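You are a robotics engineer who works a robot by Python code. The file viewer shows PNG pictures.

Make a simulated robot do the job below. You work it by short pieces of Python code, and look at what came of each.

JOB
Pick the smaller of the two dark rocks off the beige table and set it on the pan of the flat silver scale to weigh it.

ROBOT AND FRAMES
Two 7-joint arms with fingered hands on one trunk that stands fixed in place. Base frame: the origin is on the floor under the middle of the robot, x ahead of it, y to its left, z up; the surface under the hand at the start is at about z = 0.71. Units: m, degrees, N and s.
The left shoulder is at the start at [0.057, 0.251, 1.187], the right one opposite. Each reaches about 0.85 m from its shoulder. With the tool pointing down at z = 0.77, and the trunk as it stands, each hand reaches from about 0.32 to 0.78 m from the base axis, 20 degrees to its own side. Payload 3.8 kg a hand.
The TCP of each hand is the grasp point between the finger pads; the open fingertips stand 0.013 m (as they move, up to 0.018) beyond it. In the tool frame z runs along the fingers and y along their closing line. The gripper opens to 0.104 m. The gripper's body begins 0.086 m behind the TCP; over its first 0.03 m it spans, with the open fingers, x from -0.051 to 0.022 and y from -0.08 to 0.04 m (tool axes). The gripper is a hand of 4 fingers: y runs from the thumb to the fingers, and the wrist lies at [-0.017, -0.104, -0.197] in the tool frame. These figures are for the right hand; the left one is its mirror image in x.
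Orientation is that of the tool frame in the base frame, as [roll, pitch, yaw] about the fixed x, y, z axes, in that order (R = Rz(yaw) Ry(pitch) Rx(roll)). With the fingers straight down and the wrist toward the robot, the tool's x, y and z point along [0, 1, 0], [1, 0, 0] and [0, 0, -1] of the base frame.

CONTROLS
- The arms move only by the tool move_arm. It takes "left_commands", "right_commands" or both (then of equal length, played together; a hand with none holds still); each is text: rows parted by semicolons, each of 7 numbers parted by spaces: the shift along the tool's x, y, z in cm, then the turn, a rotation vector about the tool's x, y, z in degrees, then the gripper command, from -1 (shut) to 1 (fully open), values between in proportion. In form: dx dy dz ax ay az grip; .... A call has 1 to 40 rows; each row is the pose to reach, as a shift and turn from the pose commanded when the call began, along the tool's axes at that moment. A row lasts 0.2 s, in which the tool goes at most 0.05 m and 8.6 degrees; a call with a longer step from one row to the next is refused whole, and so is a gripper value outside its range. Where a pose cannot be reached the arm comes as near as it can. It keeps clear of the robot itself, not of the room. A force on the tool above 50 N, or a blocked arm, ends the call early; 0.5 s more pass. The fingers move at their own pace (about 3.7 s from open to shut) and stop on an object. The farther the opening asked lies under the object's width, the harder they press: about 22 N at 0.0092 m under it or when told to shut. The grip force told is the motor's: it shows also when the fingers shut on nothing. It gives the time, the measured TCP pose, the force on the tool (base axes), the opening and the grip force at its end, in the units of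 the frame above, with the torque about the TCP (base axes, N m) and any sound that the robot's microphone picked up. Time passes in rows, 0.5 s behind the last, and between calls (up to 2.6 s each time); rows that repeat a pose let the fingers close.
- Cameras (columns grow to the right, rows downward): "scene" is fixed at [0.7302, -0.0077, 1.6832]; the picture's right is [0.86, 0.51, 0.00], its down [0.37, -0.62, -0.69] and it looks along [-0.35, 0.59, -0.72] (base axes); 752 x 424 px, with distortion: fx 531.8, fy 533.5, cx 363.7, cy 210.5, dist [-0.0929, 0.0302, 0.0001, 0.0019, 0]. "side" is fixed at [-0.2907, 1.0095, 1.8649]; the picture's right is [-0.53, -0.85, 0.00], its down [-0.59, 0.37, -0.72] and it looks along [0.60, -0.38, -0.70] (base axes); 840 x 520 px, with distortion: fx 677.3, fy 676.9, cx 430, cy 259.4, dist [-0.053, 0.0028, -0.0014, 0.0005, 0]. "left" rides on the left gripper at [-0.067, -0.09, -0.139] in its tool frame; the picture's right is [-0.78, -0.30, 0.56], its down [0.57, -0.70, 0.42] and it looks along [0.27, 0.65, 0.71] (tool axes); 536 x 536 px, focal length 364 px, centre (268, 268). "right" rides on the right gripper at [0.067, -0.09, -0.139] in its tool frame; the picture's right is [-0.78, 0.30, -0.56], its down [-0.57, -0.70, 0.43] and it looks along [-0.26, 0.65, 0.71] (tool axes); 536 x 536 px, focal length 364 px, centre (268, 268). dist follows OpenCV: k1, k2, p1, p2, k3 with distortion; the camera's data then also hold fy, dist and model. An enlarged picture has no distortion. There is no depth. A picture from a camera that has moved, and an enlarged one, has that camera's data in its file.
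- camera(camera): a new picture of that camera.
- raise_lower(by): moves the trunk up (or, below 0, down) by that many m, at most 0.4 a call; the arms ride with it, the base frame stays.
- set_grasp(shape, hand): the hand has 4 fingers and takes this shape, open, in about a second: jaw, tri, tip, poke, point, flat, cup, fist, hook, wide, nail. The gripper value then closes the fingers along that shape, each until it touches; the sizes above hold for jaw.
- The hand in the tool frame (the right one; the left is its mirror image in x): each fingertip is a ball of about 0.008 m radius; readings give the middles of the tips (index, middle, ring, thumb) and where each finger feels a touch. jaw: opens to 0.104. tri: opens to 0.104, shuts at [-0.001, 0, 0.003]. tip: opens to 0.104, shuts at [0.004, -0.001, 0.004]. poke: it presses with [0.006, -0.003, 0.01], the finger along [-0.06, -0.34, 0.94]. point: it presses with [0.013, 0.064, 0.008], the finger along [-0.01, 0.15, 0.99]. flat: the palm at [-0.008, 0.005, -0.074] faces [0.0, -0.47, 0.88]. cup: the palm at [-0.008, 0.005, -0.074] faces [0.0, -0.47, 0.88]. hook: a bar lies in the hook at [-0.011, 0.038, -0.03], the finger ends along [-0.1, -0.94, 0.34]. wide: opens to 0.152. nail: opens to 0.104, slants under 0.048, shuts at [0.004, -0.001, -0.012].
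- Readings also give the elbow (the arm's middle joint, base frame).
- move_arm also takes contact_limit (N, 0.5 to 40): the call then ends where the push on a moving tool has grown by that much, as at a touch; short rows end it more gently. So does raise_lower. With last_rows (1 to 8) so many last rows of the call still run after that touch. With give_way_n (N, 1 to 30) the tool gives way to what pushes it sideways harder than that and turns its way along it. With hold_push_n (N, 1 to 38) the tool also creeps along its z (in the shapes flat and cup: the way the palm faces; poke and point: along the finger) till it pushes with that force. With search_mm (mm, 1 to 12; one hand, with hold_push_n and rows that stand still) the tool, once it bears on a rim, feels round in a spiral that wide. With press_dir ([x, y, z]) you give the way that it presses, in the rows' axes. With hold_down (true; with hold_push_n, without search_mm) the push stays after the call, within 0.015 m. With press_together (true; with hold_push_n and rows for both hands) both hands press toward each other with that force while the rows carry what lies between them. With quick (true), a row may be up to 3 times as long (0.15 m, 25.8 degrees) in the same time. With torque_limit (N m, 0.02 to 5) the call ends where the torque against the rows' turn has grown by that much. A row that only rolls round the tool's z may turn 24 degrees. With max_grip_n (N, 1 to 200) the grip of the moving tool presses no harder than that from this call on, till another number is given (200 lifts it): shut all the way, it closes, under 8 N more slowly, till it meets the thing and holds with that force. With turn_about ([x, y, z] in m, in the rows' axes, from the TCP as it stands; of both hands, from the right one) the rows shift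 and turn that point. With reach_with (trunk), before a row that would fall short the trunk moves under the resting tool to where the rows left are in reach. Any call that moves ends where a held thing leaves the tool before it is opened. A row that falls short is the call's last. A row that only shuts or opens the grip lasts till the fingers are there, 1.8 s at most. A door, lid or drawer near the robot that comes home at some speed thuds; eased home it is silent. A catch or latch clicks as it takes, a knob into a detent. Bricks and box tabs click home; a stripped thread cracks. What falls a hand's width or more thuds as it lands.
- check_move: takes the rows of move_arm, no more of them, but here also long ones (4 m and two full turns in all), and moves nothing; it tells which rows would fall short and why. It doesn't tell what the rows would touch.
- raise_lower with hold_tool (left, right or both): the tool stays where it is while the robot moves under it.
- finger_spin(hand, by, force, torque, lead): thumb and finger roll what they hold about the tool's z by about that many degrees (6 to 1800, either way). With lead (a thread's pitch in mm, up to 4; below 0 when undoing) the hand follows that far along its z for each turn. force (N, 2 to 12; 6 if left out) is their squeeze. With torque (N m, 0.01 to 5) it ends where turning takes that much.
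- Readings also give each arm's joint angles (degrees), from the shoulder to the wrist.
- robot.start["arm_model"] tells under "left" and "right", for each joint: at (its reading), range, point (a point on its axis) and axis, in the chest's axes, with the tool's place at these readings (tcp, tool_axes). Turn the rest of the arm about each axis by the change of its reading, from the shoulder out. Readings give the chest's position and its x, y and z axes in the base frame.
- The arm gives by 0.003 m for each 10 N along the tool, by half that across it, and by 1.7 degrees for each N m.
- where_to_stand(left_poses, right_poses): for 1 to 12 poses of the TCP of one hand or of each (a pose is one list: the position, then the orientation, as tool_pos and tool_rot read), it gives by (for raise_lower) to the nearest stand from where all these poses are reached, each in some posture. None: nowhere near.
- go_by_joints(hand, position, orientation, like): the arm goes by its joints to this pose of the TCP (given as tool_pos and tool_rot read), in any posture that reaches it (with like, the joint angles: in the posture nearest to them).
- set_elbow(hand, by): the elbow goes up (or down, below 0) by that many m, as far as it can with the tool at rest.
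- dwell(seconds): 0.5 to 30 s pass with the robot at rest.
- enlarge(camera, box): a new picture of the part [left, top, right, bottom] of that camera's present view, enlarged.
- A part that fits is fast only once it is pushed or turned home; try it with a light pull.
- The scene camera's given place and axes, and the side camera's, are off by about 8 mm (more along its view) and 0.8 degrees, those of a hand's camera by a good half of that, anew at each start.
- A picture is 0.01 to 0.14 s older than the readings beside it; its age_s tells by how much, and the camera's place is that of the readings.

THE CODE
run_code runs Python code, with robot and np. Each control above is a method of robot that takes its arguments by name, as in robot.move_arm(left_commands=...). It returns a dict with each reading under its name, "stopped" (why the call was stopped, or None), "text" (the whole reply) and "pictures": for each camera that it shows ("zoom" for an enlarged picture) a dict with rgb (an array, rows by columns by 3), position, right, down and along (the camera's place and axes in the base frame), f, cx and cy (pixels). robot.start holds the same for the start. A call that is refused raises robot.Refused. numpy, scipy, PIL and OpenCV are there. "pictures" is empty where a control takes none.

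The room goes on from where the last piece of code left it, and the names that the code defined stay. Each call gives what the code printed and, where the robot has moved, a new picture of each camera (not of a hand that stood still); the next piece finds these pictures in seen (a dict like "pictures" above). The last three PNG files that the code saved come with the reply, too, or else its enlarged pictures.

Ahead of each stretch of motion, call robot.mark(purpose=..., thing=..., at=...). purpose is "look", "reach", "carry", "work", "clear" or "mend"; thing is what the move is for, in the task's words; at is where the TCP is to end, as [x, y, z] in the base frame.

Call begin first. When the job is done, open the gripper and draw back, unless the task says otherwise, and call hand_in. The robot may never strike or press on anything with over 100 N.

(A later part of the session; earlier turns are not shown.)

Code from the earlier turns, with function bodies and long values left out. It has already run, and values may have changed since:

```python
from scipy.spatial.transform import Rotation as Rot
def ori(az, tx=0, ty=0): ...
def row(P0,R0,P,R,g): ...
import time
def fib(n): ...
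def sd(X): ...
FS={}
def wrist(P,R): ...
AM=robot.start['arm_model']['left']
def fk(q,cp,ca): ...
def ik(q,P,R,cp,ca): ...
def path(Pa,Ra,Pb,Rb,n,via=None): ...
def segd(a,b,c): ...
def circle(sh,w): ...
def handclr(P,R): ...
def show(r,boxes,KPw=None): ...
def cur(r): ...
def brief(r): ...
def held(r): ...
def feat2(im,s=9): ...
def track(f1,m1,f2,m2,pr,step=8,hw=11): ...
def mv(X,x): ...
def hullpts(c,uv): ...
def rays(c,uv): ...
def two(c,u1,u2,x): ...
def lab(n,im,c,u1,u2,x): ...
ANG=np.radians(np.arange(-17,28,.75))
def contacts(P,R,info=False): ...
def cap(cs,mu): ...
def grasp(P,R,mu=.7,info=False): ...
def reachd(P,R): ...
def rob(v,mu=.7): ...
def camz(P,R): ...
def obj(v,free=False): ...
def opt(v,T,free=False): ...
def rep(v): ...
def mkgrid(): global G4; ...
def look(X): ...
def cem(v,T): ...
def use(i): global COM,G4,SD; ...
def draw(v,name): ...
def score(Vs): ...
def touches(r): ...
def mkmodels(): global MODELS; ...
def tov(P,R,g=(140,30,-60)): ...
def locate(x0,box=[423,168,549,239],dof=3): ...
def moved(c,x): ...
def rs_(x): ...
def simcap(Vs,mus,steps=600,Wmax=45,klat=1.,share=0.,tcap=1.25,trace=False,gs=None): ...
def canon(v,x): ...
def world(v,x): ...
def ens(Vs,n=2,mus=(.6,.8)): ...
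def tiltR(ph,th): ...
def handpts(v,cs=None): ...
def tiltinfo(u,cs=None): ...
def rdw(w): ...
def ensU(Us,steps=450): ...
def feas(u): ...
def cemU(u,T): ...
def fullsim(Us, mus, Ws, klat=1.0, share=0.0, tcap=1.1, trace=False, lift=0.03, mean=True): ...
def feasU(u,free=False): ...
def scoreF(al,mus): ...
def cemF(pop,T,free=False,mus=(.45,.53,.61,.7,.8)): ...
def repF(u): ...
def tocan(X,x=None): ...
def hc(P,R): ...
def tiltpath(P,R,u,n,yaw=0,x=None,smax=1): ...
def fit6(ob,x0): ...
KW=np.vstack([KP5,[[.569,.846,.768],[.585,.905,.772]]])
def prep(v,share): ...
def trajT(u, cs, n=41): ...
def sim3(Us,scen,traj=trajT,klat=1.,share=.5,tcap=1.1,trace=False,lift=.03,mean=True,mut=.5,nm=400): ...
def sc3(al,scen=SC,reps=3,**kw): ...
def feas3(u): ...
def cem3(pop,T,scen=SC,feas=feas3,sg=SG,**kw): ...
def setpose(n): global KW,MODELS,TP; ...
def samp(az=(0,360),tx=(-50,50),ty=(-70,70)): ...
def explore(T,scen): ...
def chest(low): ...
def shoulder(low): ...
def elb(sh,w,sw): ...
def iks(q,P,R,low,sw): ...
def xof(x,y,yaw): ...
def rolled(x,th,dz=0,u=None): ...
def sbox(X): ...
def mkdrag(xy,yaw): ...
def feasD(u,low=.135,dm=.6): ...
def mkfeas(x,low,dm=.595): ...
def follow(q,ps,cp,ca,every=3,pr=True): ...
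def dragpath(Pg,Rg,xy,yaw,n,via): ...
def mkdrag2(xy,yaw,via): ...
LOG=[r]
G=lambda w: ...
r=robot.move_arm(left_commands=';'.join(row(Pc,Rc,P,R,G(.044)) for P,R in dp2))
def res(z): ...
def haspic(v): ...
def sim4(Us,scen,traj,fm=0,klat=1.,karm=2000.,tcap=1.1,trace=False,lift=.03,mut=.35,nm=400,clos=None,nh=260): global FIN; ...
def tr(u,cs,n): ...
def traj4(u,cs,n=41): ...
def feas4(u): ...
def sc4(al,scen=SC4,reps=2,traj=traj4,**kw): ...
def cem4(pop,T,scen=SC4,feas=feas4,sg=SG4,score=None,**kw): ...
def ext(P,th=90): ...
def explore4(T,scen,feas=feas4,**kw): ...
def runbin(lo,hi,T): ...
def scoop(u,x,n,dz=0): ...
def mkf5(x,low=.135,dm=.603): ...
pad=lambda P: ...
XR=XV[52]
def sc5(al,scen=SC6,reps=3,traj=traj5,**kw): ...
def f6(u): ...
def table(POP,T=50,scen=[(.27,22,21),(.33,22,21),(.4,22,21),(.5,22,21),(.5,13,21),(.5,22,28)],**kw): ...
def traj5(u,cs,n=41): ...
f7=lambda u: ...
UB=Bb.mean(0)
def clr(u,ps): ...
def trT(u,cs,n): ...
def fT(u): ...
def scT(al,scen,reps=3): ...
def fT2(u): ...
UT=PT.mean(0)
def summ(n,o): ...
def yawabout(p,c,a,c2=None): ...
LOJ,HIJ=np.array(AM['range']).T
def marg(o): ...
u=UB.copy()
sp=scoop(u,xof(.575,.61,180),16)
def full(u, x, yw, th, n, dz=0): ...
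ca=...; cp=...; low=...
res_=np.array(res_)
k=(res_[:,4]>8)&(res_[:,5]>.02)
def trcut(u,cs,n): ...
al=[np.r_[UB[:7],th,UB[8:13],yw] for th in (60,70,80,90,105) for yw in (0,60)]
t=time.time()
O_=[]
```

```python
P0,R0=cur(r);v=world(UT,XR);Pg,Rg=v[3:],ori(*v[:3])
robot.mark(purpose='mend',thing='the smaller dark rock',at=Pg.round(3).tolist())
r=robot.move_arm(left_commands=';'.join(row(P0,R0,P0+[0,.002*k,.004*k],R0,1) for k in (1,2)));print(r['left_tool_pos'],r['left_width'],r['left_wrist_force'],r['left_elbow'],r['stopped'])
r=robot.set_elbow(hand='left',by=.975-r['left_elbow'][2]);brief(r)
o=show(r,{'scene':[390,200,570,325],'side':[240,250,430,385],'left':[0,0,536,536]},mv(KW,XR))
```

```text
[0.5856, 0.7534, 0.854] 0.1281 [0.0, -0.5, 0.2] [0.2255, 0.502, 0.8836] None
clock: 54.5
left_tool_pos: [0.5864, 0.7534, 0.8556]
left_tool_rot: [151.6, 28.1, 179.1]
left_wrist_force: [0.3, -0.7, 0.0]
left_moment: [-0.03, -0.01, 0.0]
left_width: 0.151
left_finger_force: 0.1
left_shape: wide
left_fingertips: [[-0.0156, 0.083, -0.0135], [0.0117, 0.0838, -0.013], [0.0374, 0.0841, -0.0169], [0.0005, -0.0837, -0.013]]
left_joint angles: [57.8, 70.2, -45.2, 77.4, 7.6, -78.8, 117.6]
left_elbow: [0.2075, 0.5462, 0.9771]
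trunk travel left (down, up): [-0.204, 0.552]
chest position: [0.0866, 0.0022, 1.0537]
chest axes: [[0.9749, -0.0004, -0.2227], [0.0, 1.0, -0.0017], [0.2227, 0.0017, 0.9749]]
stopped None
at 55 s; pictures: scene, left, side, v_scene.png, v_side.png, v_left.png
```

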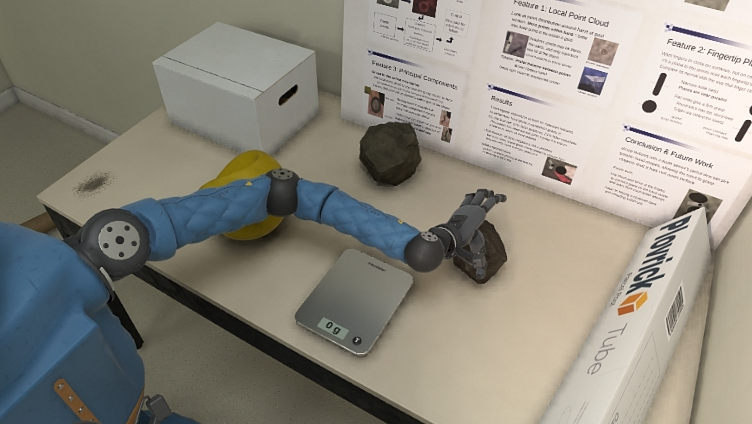

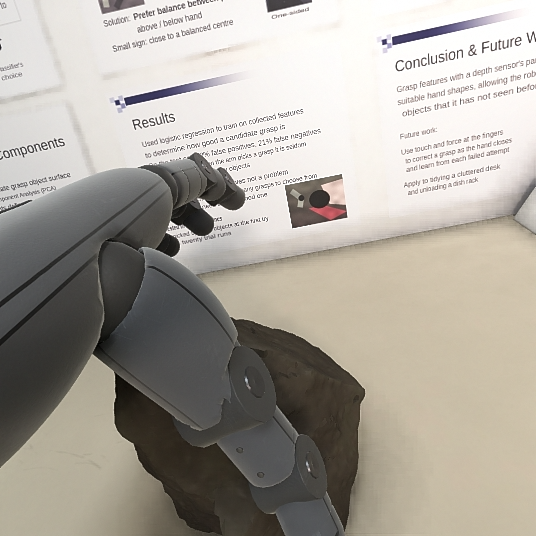

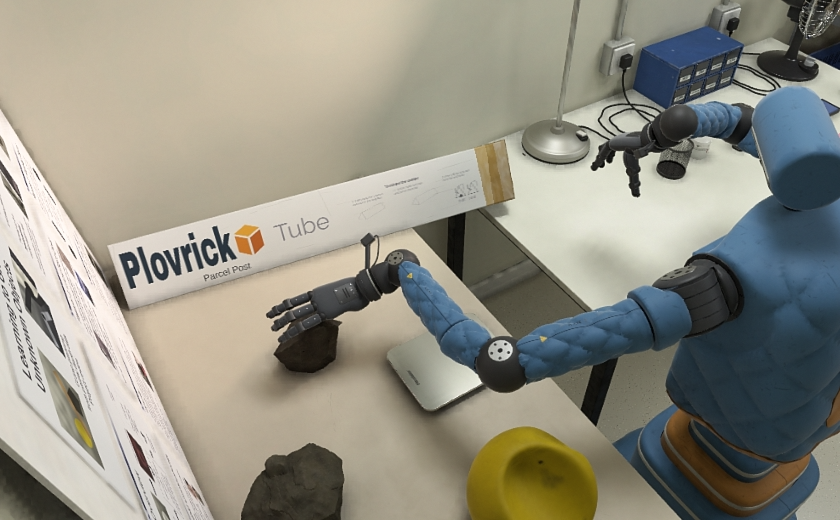

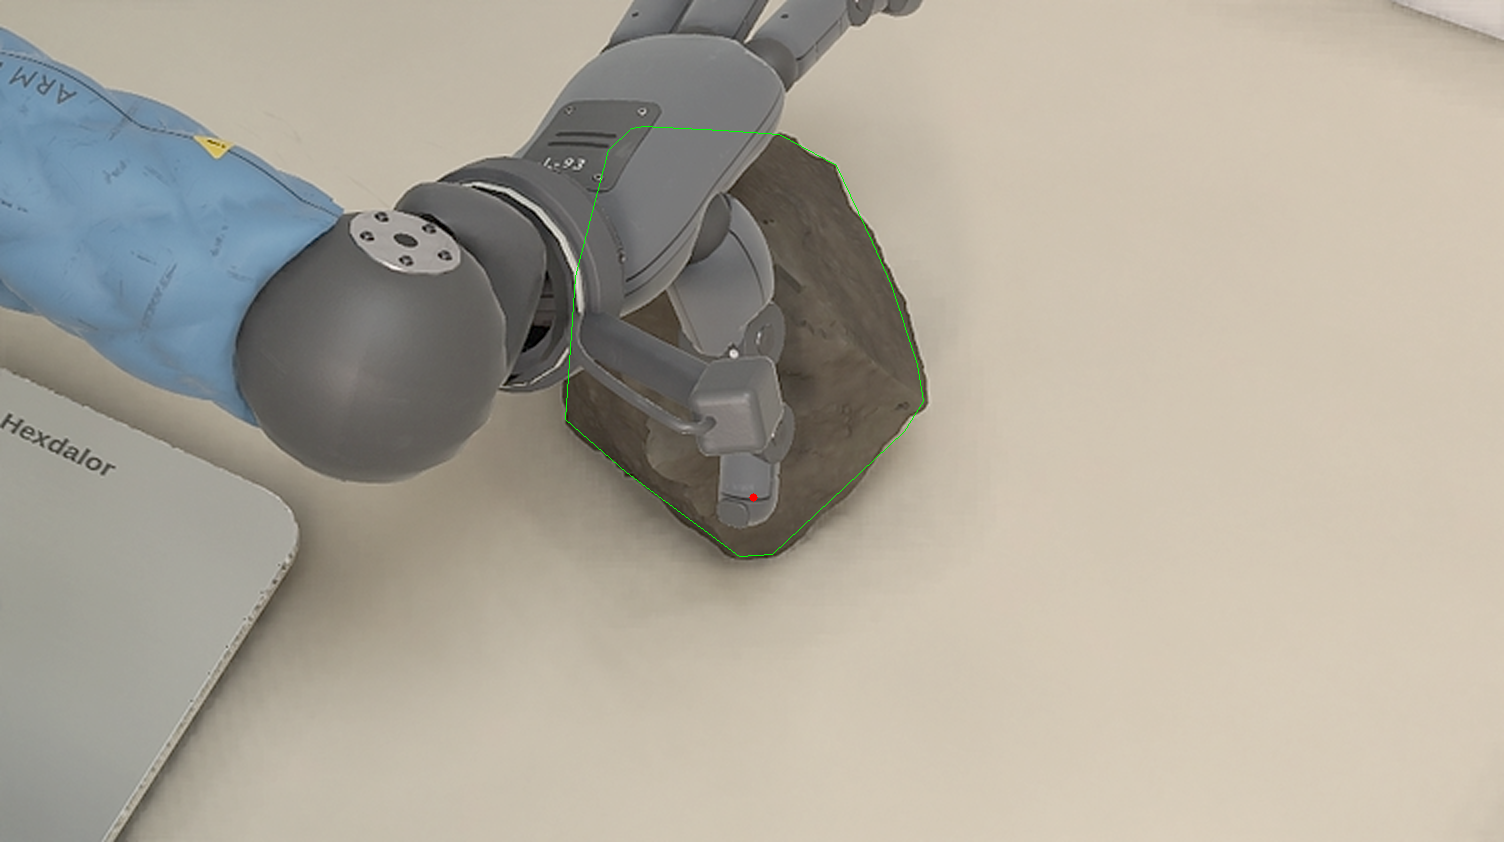

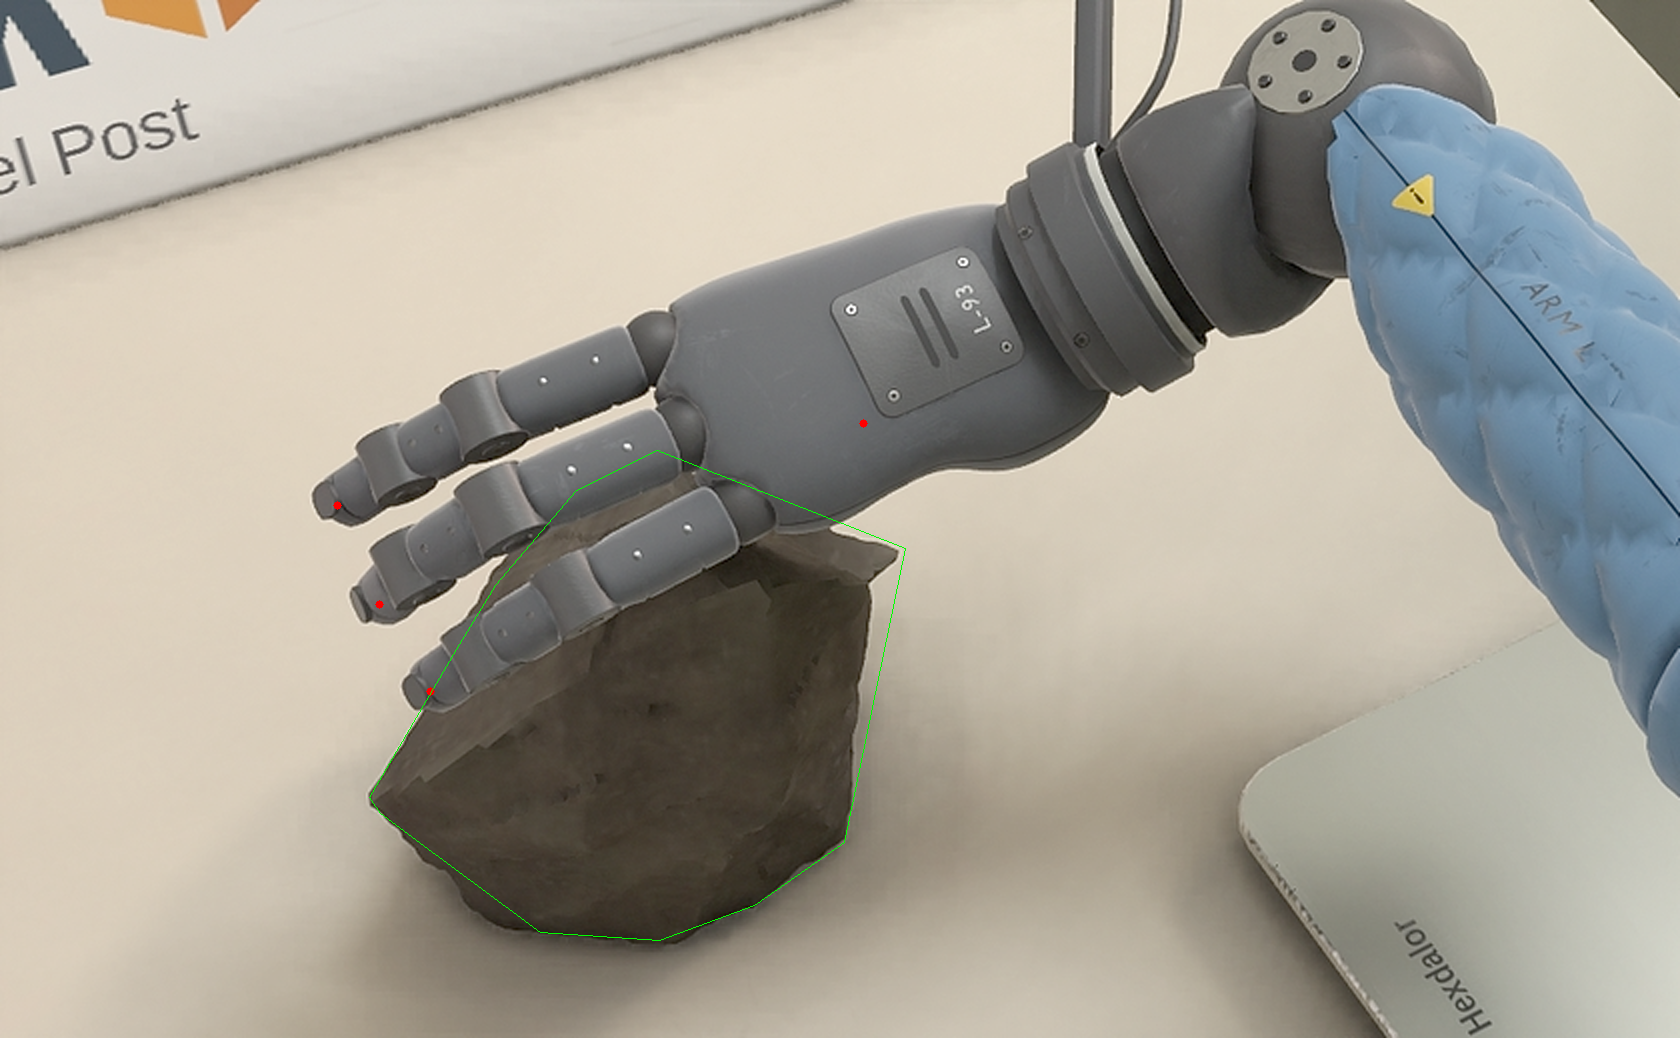

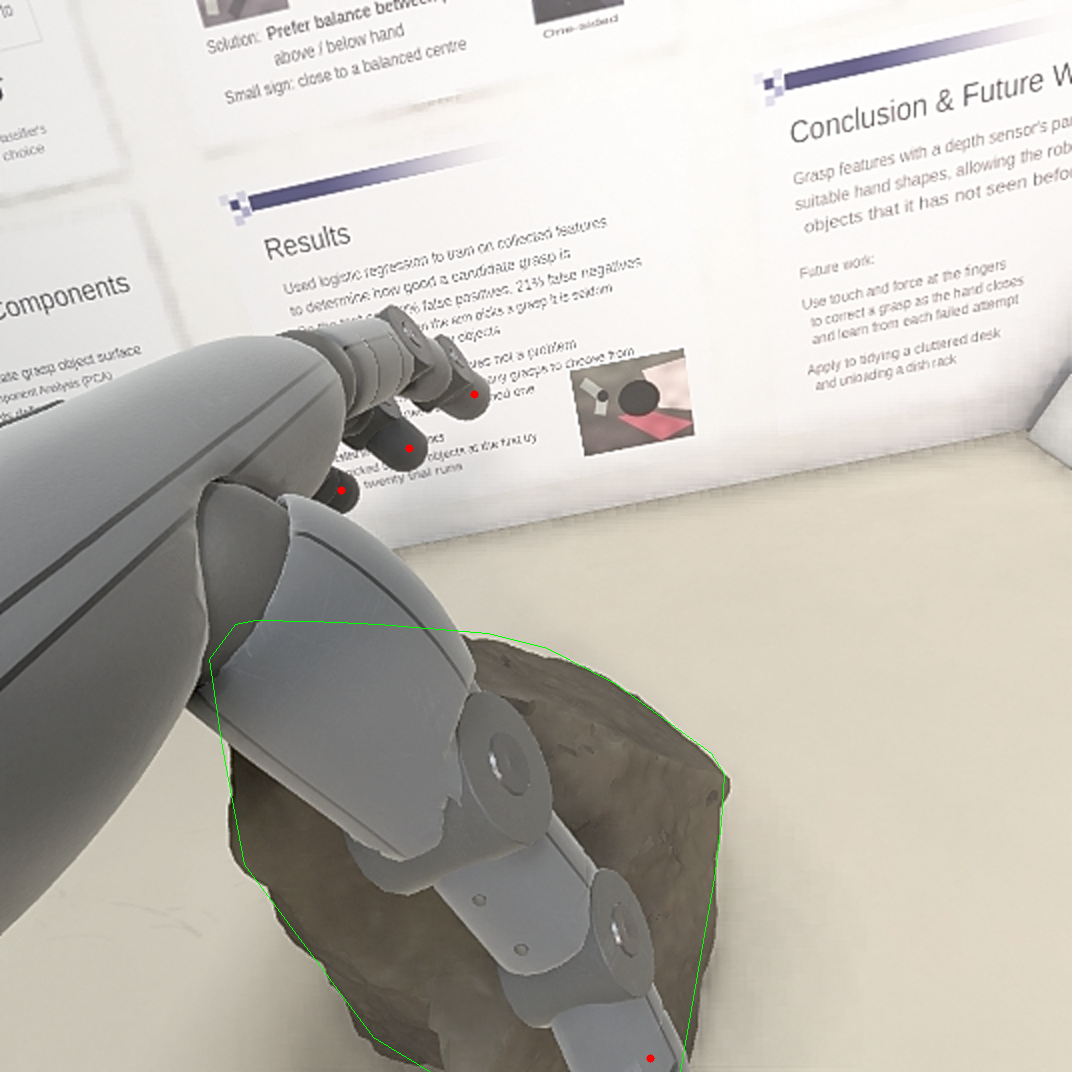

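```python
def touchw(u):
    cs=contacts(u[3:6],ori(*u[:3]));y={c[0]:abs(FS[c[0]][0][np.argmin(abs(np.degrees(ANG)-c[6])),-1,1]) for c in cs};return y,y['t']+(y['i']+y['m'])/2-.016
y_,w0=touchw(UT);print(y_,w0)
P0,R0=cur(r);Pg=Pg-.001*Rg[:,1];Pp=Pg-.012*Rg[:,2];pa=path(P0,R0,Pp,Rg,11,via=Pp-.025*Rg[:,2]+[.015,0,0]);cl=np.min([hc(*p) for p in pa],0);print(cl,hc(Pg,Rg))
o_=follow(r['left_joint angles'],pa,np.array(r['chest position']),np.array(r['chest axes']),pr=False);summ('in',o_)
assert cl.min()>.009 and o_[:,10].min()>.03
r=robot.move_arm(left_commands=';'.join(row(P0,R0,P,R,1) for P,R in pa));print(r['stopped'],np.array(r['left_tool_pos'])-Pp,r['left_wrist_force'],r['left_elbow'])
Pc=(Pp+np.array(r['left_tool_pos']))/2
r=robot.move_arm(left_commands=';'.join(row(Pc,Rg,Pc+(Pg-Pc)*s,Rg,1) for s in (.55,1)),contact_limit=4);print(r['stopped'],np.array(r['left_tool_pos'])-Pg,r['left_wrist_force'])
if r['stopped'] is None:
    r=robot.move_arm(left_commands='0 0 0 0 0 0 %.3f'%G(w0-.015))
brief(r);touches(r)
o=show(r,{'scene':[390,200,570,325],'side':[240,270,430,405],'left':[0,0,536,536]},mv(KW,XR))
```

```text
{'t': np.float64(0.058337147633462594), 'i': np.float64(0.06683345804222113), 'm': np.float64(0.07320365551923369), 'r': np.float64(0.07391390101971008)} 0.11235570441419
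[0.019 0.013 0.012 0.01  0.013 0.058] [0.012, 0.008, 0.007, 0.008, 0.008, 0.05]
  in     min [ 46.  72. -47.  57.  10. -75.   3.] max [ 56.  92. -43.  84. 113. -26. 116.] elbow z 0.980 ball 0.048 err 0.000 [0.15 0.57 1.02]
None [ 0.     -0.0009 -0.0012] [0.1, -0.7, -0.7] [0.1422, 0.5701, 1.0324]
None [-0.0013  0.0001 -0.0014] [-0.5, 0.5, -0.3]
clock: 63.3
left_tool_pos: [0.5556, 0.7353, 0.8228]
left_tool_rot: [172.6, 25.3, 124.6]
left_wrist_force: [3.9, 3.2, 4.7]
left_mean force: [3.52, 3.19, 3.93]
left_moment: [0.16, -0.14, 0.12]
left_width: 0.1196
left_finger_force: 4.5
left_shape: wide
left_fingertips: [[-0.0132, 0.0625, 0.0018], [0.0108, 0.0732, -0.004], [0.0358, 0.0758, -0.01], [-0.0005, -0.0696, -0.0046]]
left_touch: [[-0.0099, 0.056, 0.0008], [0.0139, 0.0678, -0.0013], -, -]
left_joint angles: [47.5, 85.0, -41.7, 58.5, 113.1, -35.6, 3.5]
left_elbow: [0.1472, 0.5734, 1.0241]
left joints allow a turn about the tool's z of: [30.0, -90.0]
trunk travel left (down, up): [-0.204, 0.552]
chest position: [0.0864, 0.0025, 1.0537]
chest axes: [[0.9749, -0.0004, -0.2225], [0.0, 1.0, -0.002], [0.2225, 0.0019, 0.9749]]
stopped None
i [0.6049 0.7618 0.8328] [0.97 0.17 0.17] 0.0074
m [0.6012 0.7873 0.8259] [0.72 0.25 0.64] 0.0068
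at 65 s; pictures: scene, left, side, v_scene.png, v_side.png, v_left.png
```

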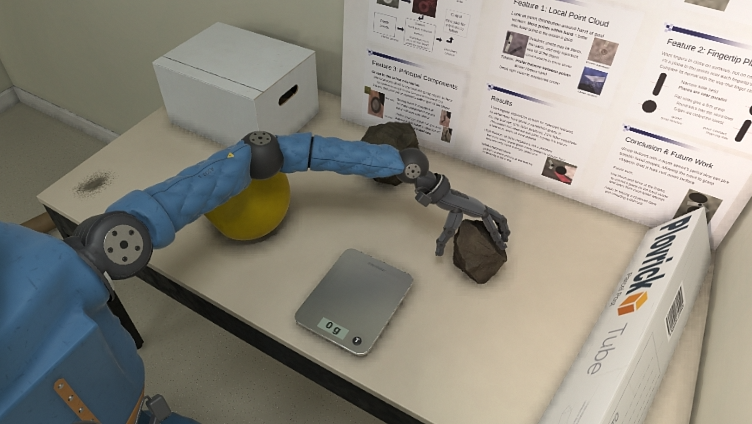

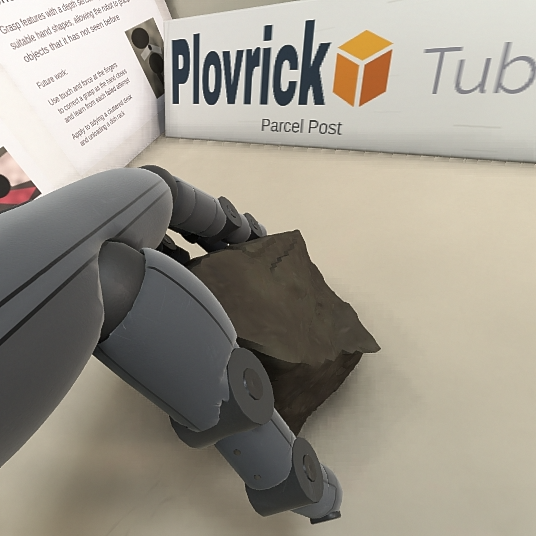

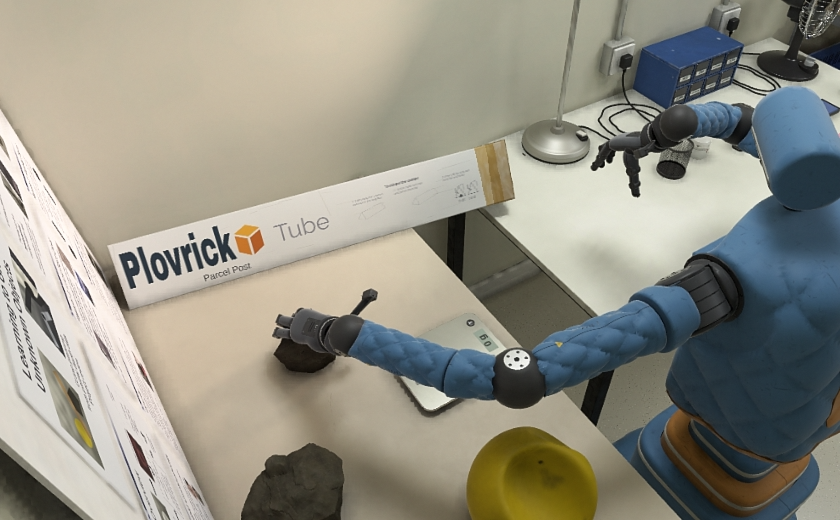

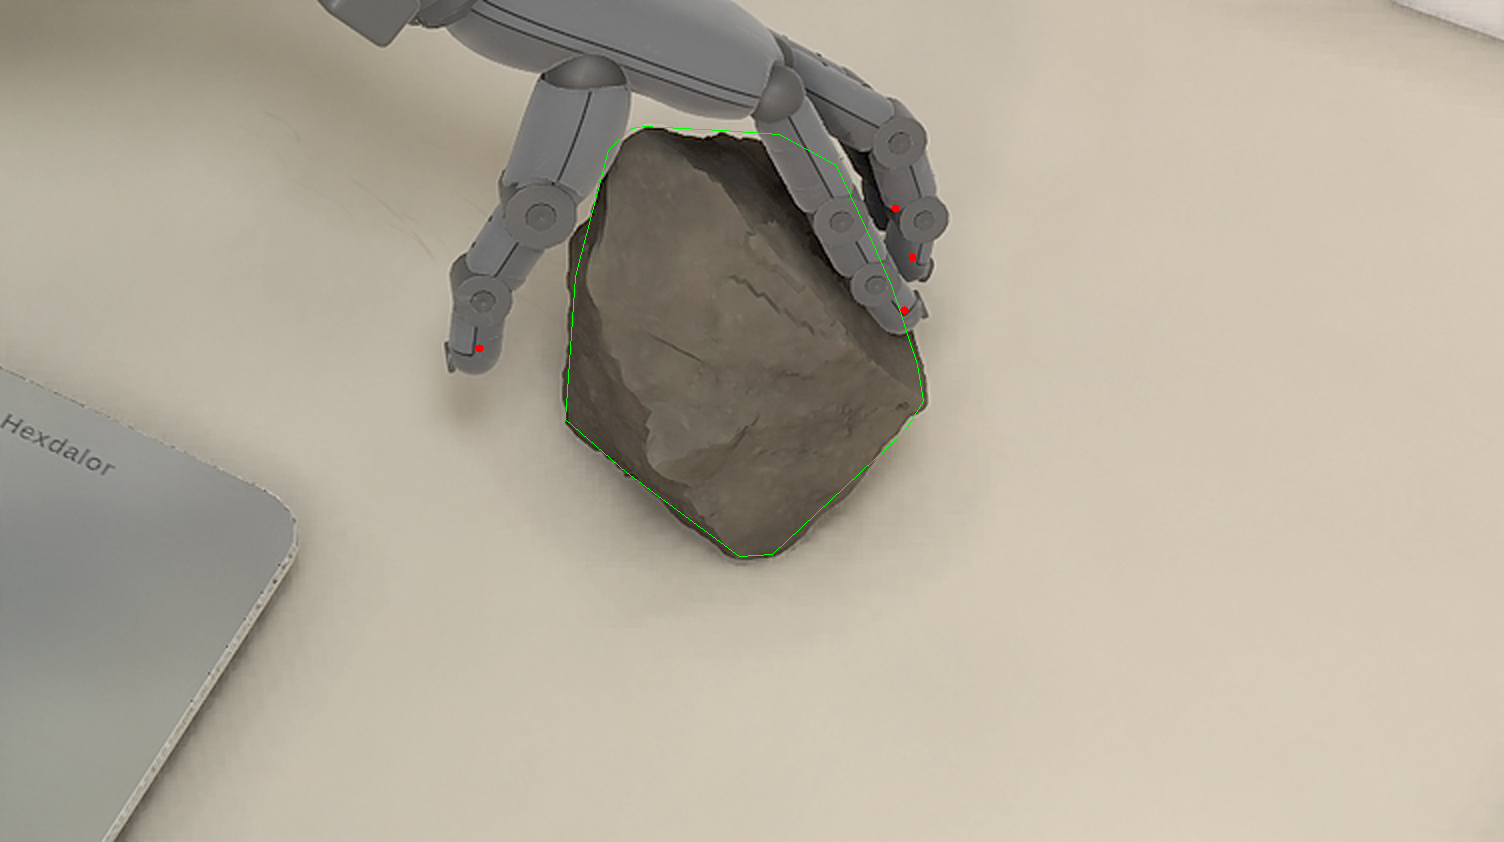

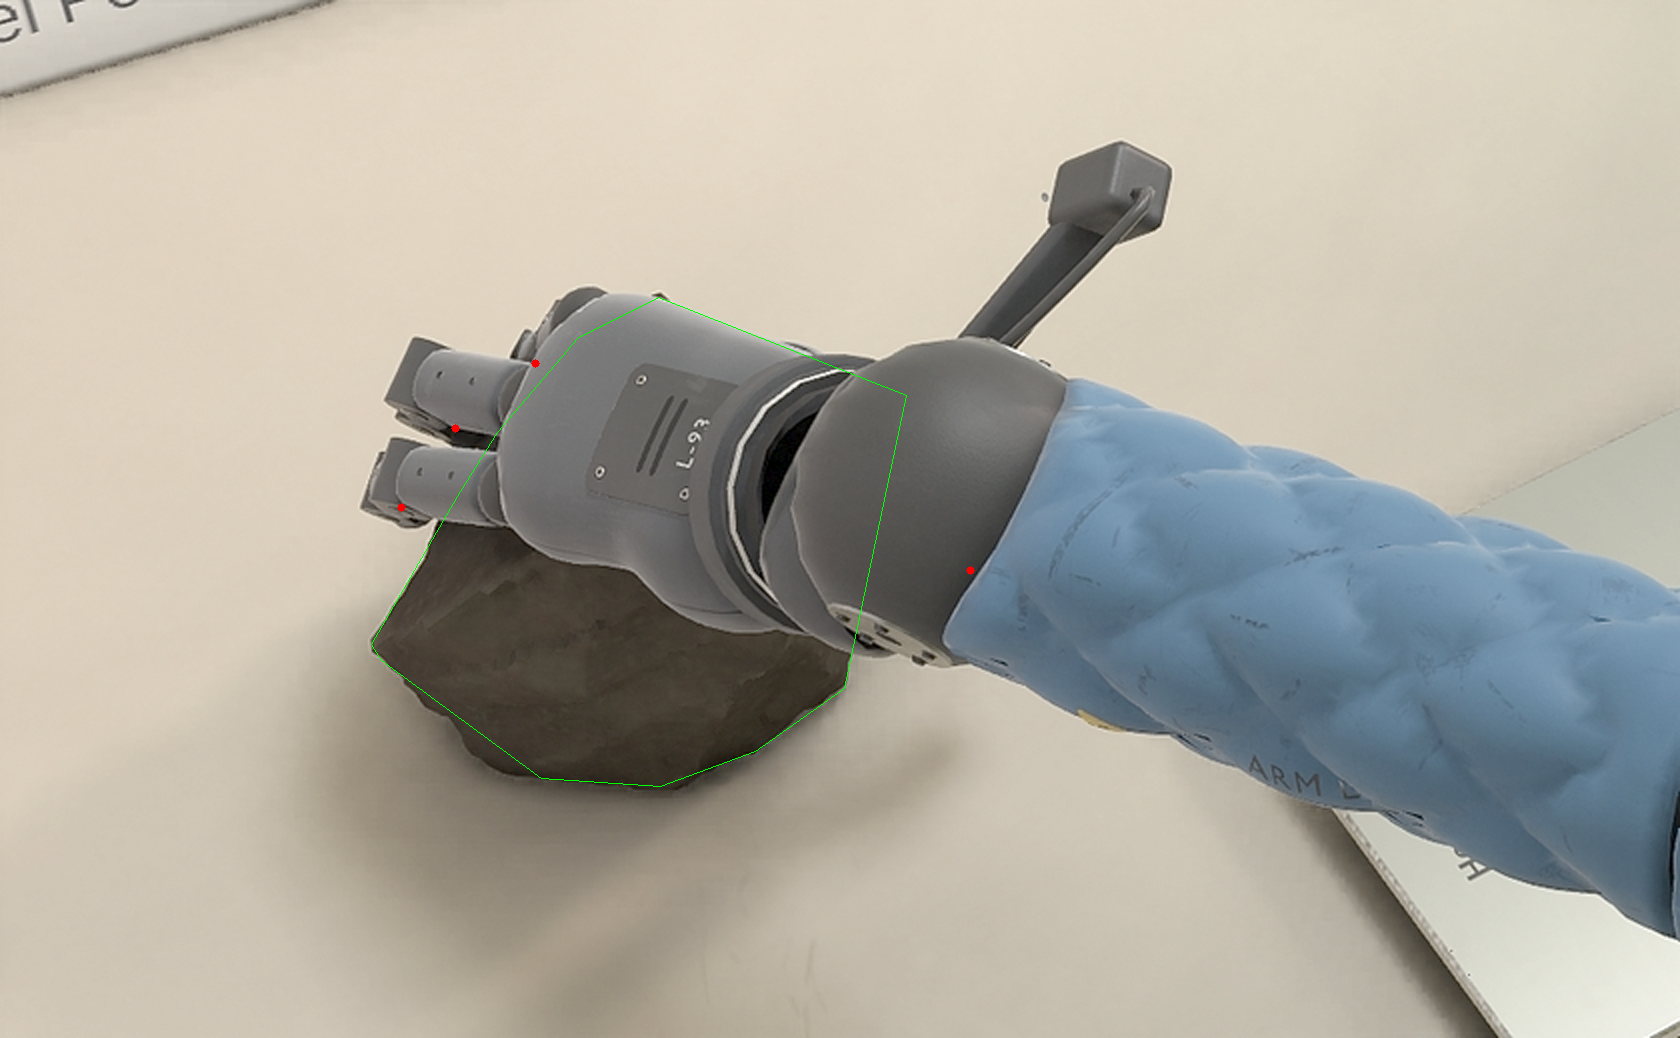

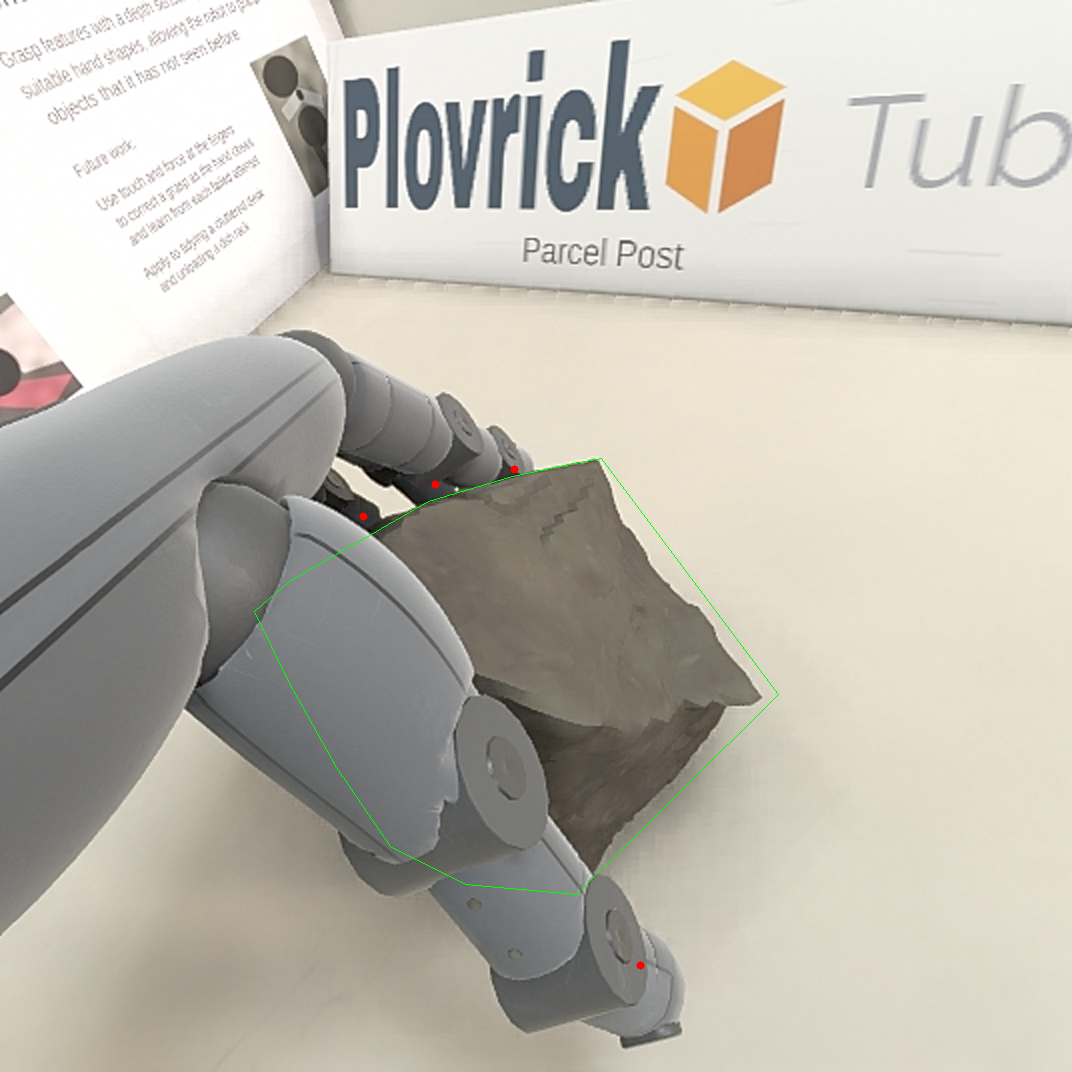

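```python
O65=o;LOG.append(r);print(list(robot.start.keys()))
dp=dragpath(Pg,Rg,(.578,.607),146,16,(.572,.68));o_=follow(r['left_joint angles'],dp,np.array(r['chest position']),np.array(r['chest axes']),pr=False);summ('turn',o_)
cmd=';'.join(row(Pg,Rg,P,R,-.15) for P,R in dp);ck=robot.check_move(left_commands=cmd)['text'];print(ck)
assert o_[:,10].min()>.03 and 'every row' in ck
r=robot.move_arm(left_commands='0 0 0 0 0 0 -0.15');brief(r);LOG.append(r)
if r['left_finger_force']>10:
    robot.mark(purpose='mend',thing='the smaller dark rock',at=dp[-1][0].round(3).tolist())
    r=robot.move_arm(left_commands=cmd);brief(r);LOG.append(r)
    o=show(r,{'scene':[370,250,570,385],'side':[280,240,470,375],'left':[0,0,536,536]},mv(KW,xof(.578,.607,146)))
```

```text
['stopped', 'text', 'clock', 'left_tool_pos', 'left_tool_rot', 'left_wrist_force', 'left_moment', 'left_width', 'left_finger_force', 'left_shape', 'left_fingertips', 'left_joint angles', 'left_elbow', 'right_tool_pos', 'right_tool_rot', 'right_wrist_force', 'right_moment', 'right_width', 'right_finger_force', 'right_shape', 'right_fingertips', 'right_joint angles', 'right_elbow', 'trunk travel left (down, up)', 'chest position', 'chest axes', 'pictures', 'arm_model']
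  turn   min [  47.   49.  -48.   63.   16. -115.   14.] max [ 71.  89. -44.  91. 107. -29. 136.] elbow z 0.944 ball 0.048 err 0.003 [0.31 0.48 0.95]
every row is in reach
left fingertips at the last pose, as now bent (base frame): [[0.566, 0.655, 0.83], [0.541, 0.647, 0.825], [0.52, 0.633, 0.82], [0.643, 0.547, 0.814]]
clock: 72.6
left_tool_pos: [0.5556, 0.7353, 0.8228]
left_tool_rot: [172.6, 25.3, 124.5]
left_wrist_force: [4.2, 3.5, 3.5]
left_mean force: [3.84, 3.41, 4.37]
left_moment: [0.15, -0.16, 0.03]
left_width: 0.1197
left_finger_force: 5.1
left_shape: wide
left_fingertips: [[-0.0132, 0.0625, 0.0018], [0.0108, 0.0732, -0.004], [0.0357, 0.0748, -0.0078], [-0.0005, -0.0696, -0.0046]]
left_touch: [[-0.0096, 0.0558, 0.0008], [0.0141, 0.0682, -0.0004], [0.0371, 0.0682, -0.0056], -]
left_joint angles: [47.5, 85.0, -41.7, 58.5, 113.2, -35.7, 3.5]
left_elbow: [0.1472, 0.5734, 1.0241]
left joints allow a turn about the tool's z of: [30.0, -90.0]
trunk travel left (down, up): [-0.204, 0.552]
chest position: [0.0864, 0.0025, 1.0537]
chest axes: [[0.9749, -0.0004, -0.2225], [0.0, 1.0, -0.002], [0.2225, 0.0019, 0.9749]]
stopped None
at 73 s; pictures: scene, side
```

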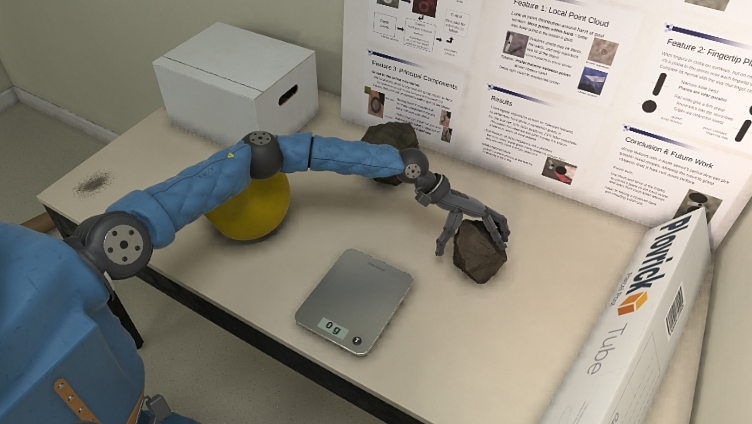

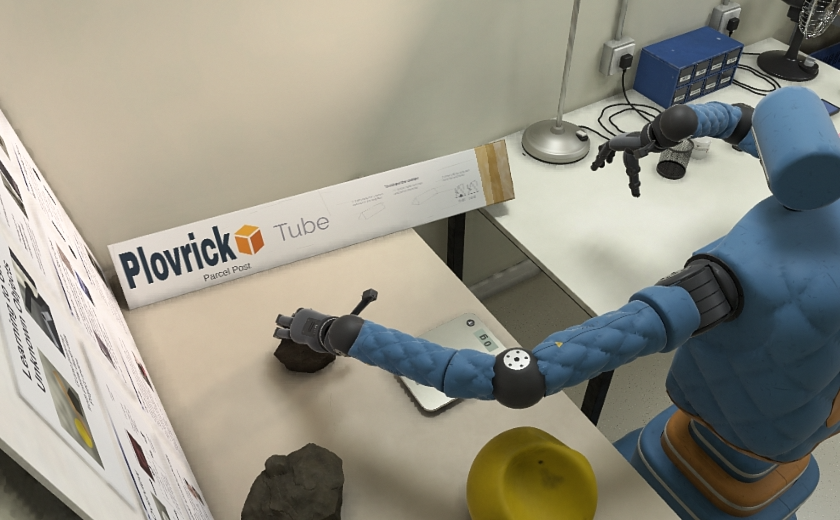

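```python
print(r['text'])
o=show(r,{'scene':[425,185,535,265],'left':[130,220,350,440]},np.zeros((0,3)))
P,R=cur(r);Q_,r_,K_,s_=FS['t'];i=np.argmin(abs(Q_[:,-1,1]+.0696));print(((sd(tocan(P+Q_[i]@R.T,XR))-r_)*1000).round(1),r_)
```

```text
clock: 72.6
left_tool_pos: [0.5556, 0.7353, 0.8228]
left_tool_rot: [172.6, 25.3, 124.5]
left_wrist_force: [4.2, 3.5, 3.5]
left_mean force: [3.84, 3.41, 4.37]
left_moment: [0.15, -0.16, 0.03]
left_width: 0.1197
left_finger_force: 5.1
left_shape: wide
left_fingertips: [[-0.0132, 0.0625, 0.0018], [0.0108, 0.0732, -0.004], [0.0357, 0.0748, -0.0078], [-0.0005, -0.0696, -0.0046]]
left_touch: [[-0.0096, 0.0558, 0.0008], [0.0141, 0.0682, -0.0004], [0.0371, 0.0682, -0.0056], -]
left_joint angles: [47.5, 85.0, -41.7, 58.5, 113.2, -35.7, 3.5]
left_elbow: [0.1472, 0.5734, 1.0241]
right_tool_pos: [0.498, 0.0198, 0.9549]
right_tool_rot: [-179.9, 0.1, 89.9]
right_wrist_force: [-0.2, 0.2, -0.2]
right_mean force: [0.03, -0.09, 0.06]
right_moment: [-0.02, -0.01, -0.03]
right_width: 0.1037
right_finger_force: 0.2
right_shape: jaw
right_fingertips: [[0.0117, 0.0593, 0.0032], [-0.0117, 0.0603, 0.0037], [-0.0356, 0.0604, 0.0003], [0.0, -0.0598, 0.0015]]
right_joint angles: [98.4, 8.6, -66.9, 112.1, 54.1, -115.8, 86.4]
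right_elbow: [0.4236, -0.2724, 1.0403]
left joints allow a turn about the tool's z of: [30.0, -90.0]
trunk travel left (down, up): [-0.204, 0.552]
chest position: [0.0864, 0.0025, 1.0537]
chest axes: [[0.9749, -0.0004, -0.2225], [0.0, 1.0, -0.002], [0.2225, 0.0019, 0.9749]]
[14.3  8.6  5.9  3.4  3.   3.6  5.2  7.1  8.5  9.8 11.  12.4 14.3 16.9 18.9 20.9 22.6 23.8 23.6] [0.013  0.0126 0.0123 0.0119 0.0116 0.0112 0.0109 0.0105 0.0102 0.0098 0.0095 0.0092 0.0088 0.0085 0.0083 0.0081 0.0079 0.0077 0.0075]
at 75 s; pictures: v_scene.png, v_left.png
```

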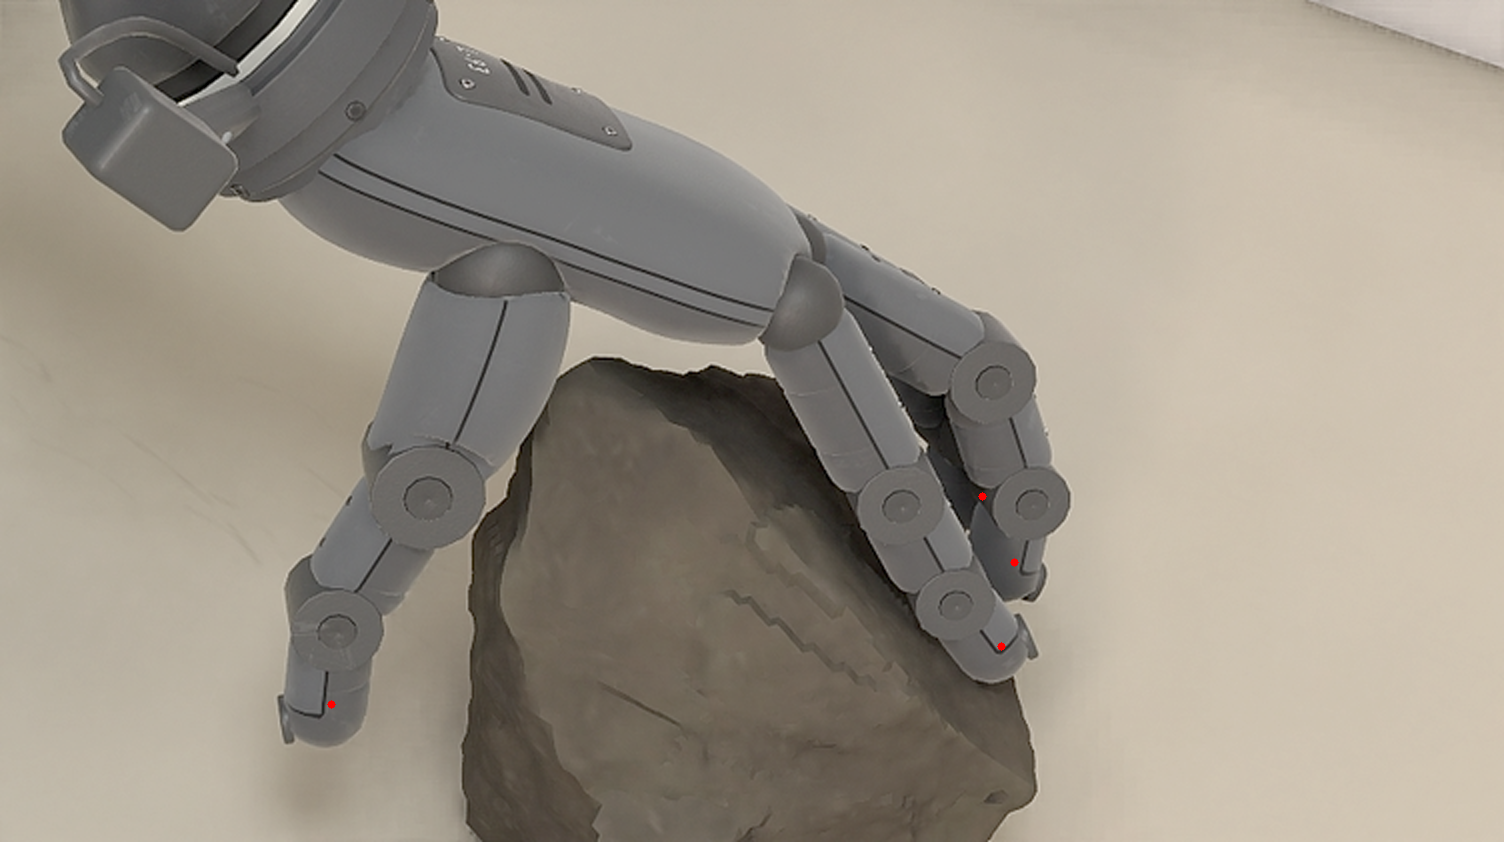

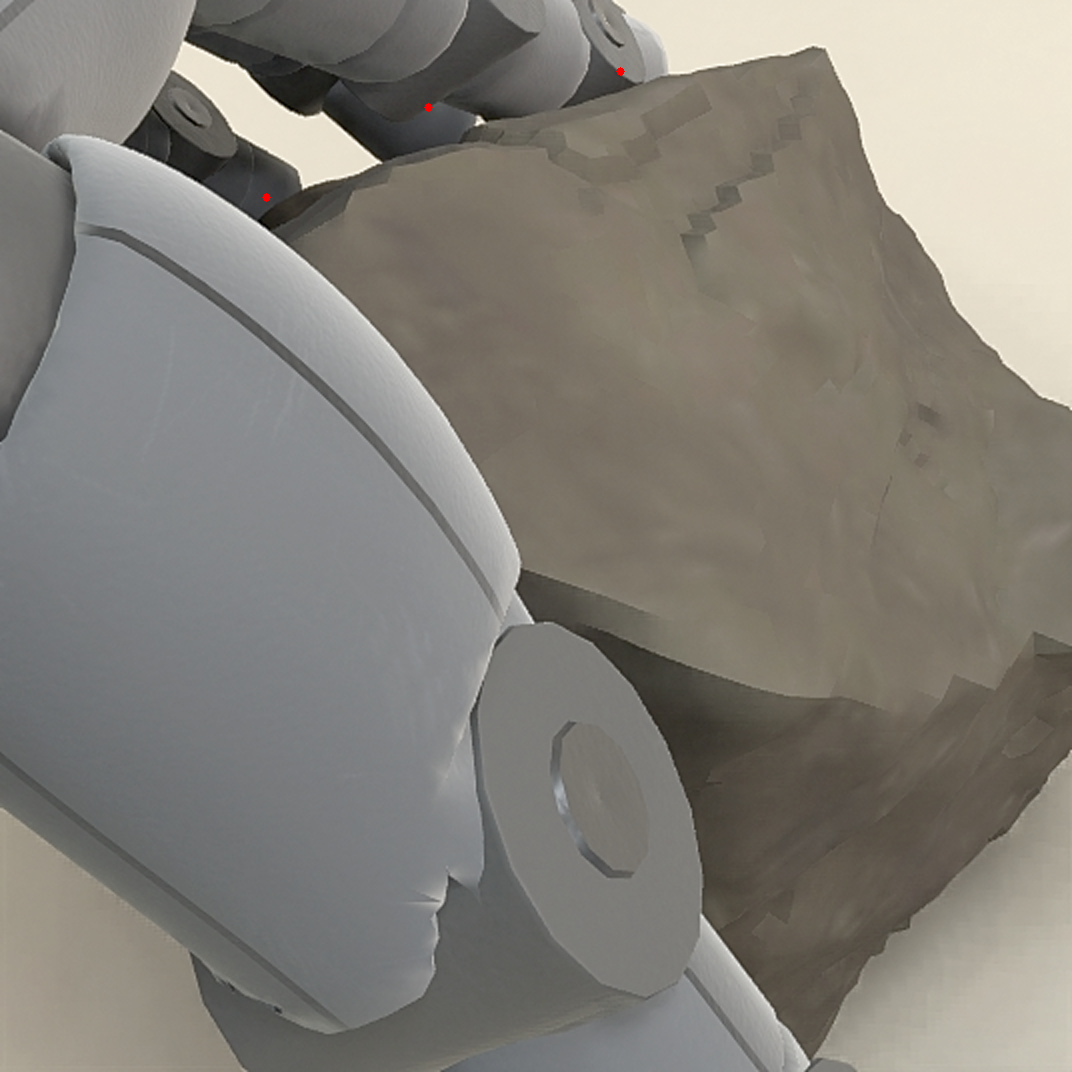

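```python
uA=canon(tov(Pg,Rg,(37,6,-25)),XR);XT=xof(.578,.607,146)
sc=[(m,F,21) for m in (.35,.5) for F in (3,6,22)]
for mi in (0,1,3):
    use(mi);d=sim4([uA],sc,trT,0,mut=.32,karm=1500,lift=0,clos=1,nh=20,nm=700);print(d.round(),np.degrees(Rot.from_matrix(FIN['Rr']).magnitude()).round())
use(0)
```

```text
[[ 9.  3. 15.  3.  2. 20.]] [ 1.  2. 11.  1.  1. 22.]
[[10.  6.  9.  5.  2.  3.]] [1. 4. 5. 1. 1. 1.]
[[ 5.  3. 24.  3.  2.  5.]] [1. 1. 5. 2. 1. 5.]
at 75 s; pictures: none, as the robot has not moved
```

```python
cmd=';'.join(row(Pg,Rg,P,R,.25) for P,R in dp)
robot.mark(purpose='mend',thing='the smaller dark rock',at=dp[-1][0].round(3).tolist())
r=robot.move_arm(left_commands=cmd);brief(r);LOG.append(r)
o=show(r,{'scene':[370,250,570,385],'side':[280,240,470,375],'left':[0,0,536,536]},mv(KW,XT))
```

```text
clock: 79.1
left_tool_pos: [0.593, 0.6046, 0.8237]
left_tool_rot: [172.2, 25.0, -142.4]
left_wrist_force: [-3.0, 7.6, 11.2]
left_moment: [-0.02, 0.5, -0.47]
left_width: 0.1113
left_finger_force: 5.1
left_shape: wide
left_fingertips: [[-0.0118, 0.053, 0.0042], [0.0106, 0.0702, 0.0001], [0.0373, 0.0787, -0.0125], [0.0001, -0.0615, -0.0009]]
left_touch: [-, [0.0151, 0.0663, 0.0023], [0.0391, 0.0745, -0.0089], -]
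left_joint angles: [73.4, 51.4, -53.2, 72.2, 20.3, -115.6, 137.4]
left_elbow: [0.3041, 0.4866, 0.9603]
left joints allow a turn about the tool's z of: [130.0, -40.0]
trunk travel left (down, up): [-0.204, 0.552]
chest position: [0.0857, 0.0015, 1.054]
chest axes: [[0.9753, -0.0003, -0.221], [0.0, 1.0, -0.0015], [0.221, 0.0014, 0.9753]]
stopped None
at 81 s; pictures: scene, left, side, v_scene.png, v_side.png, v_left.png
```

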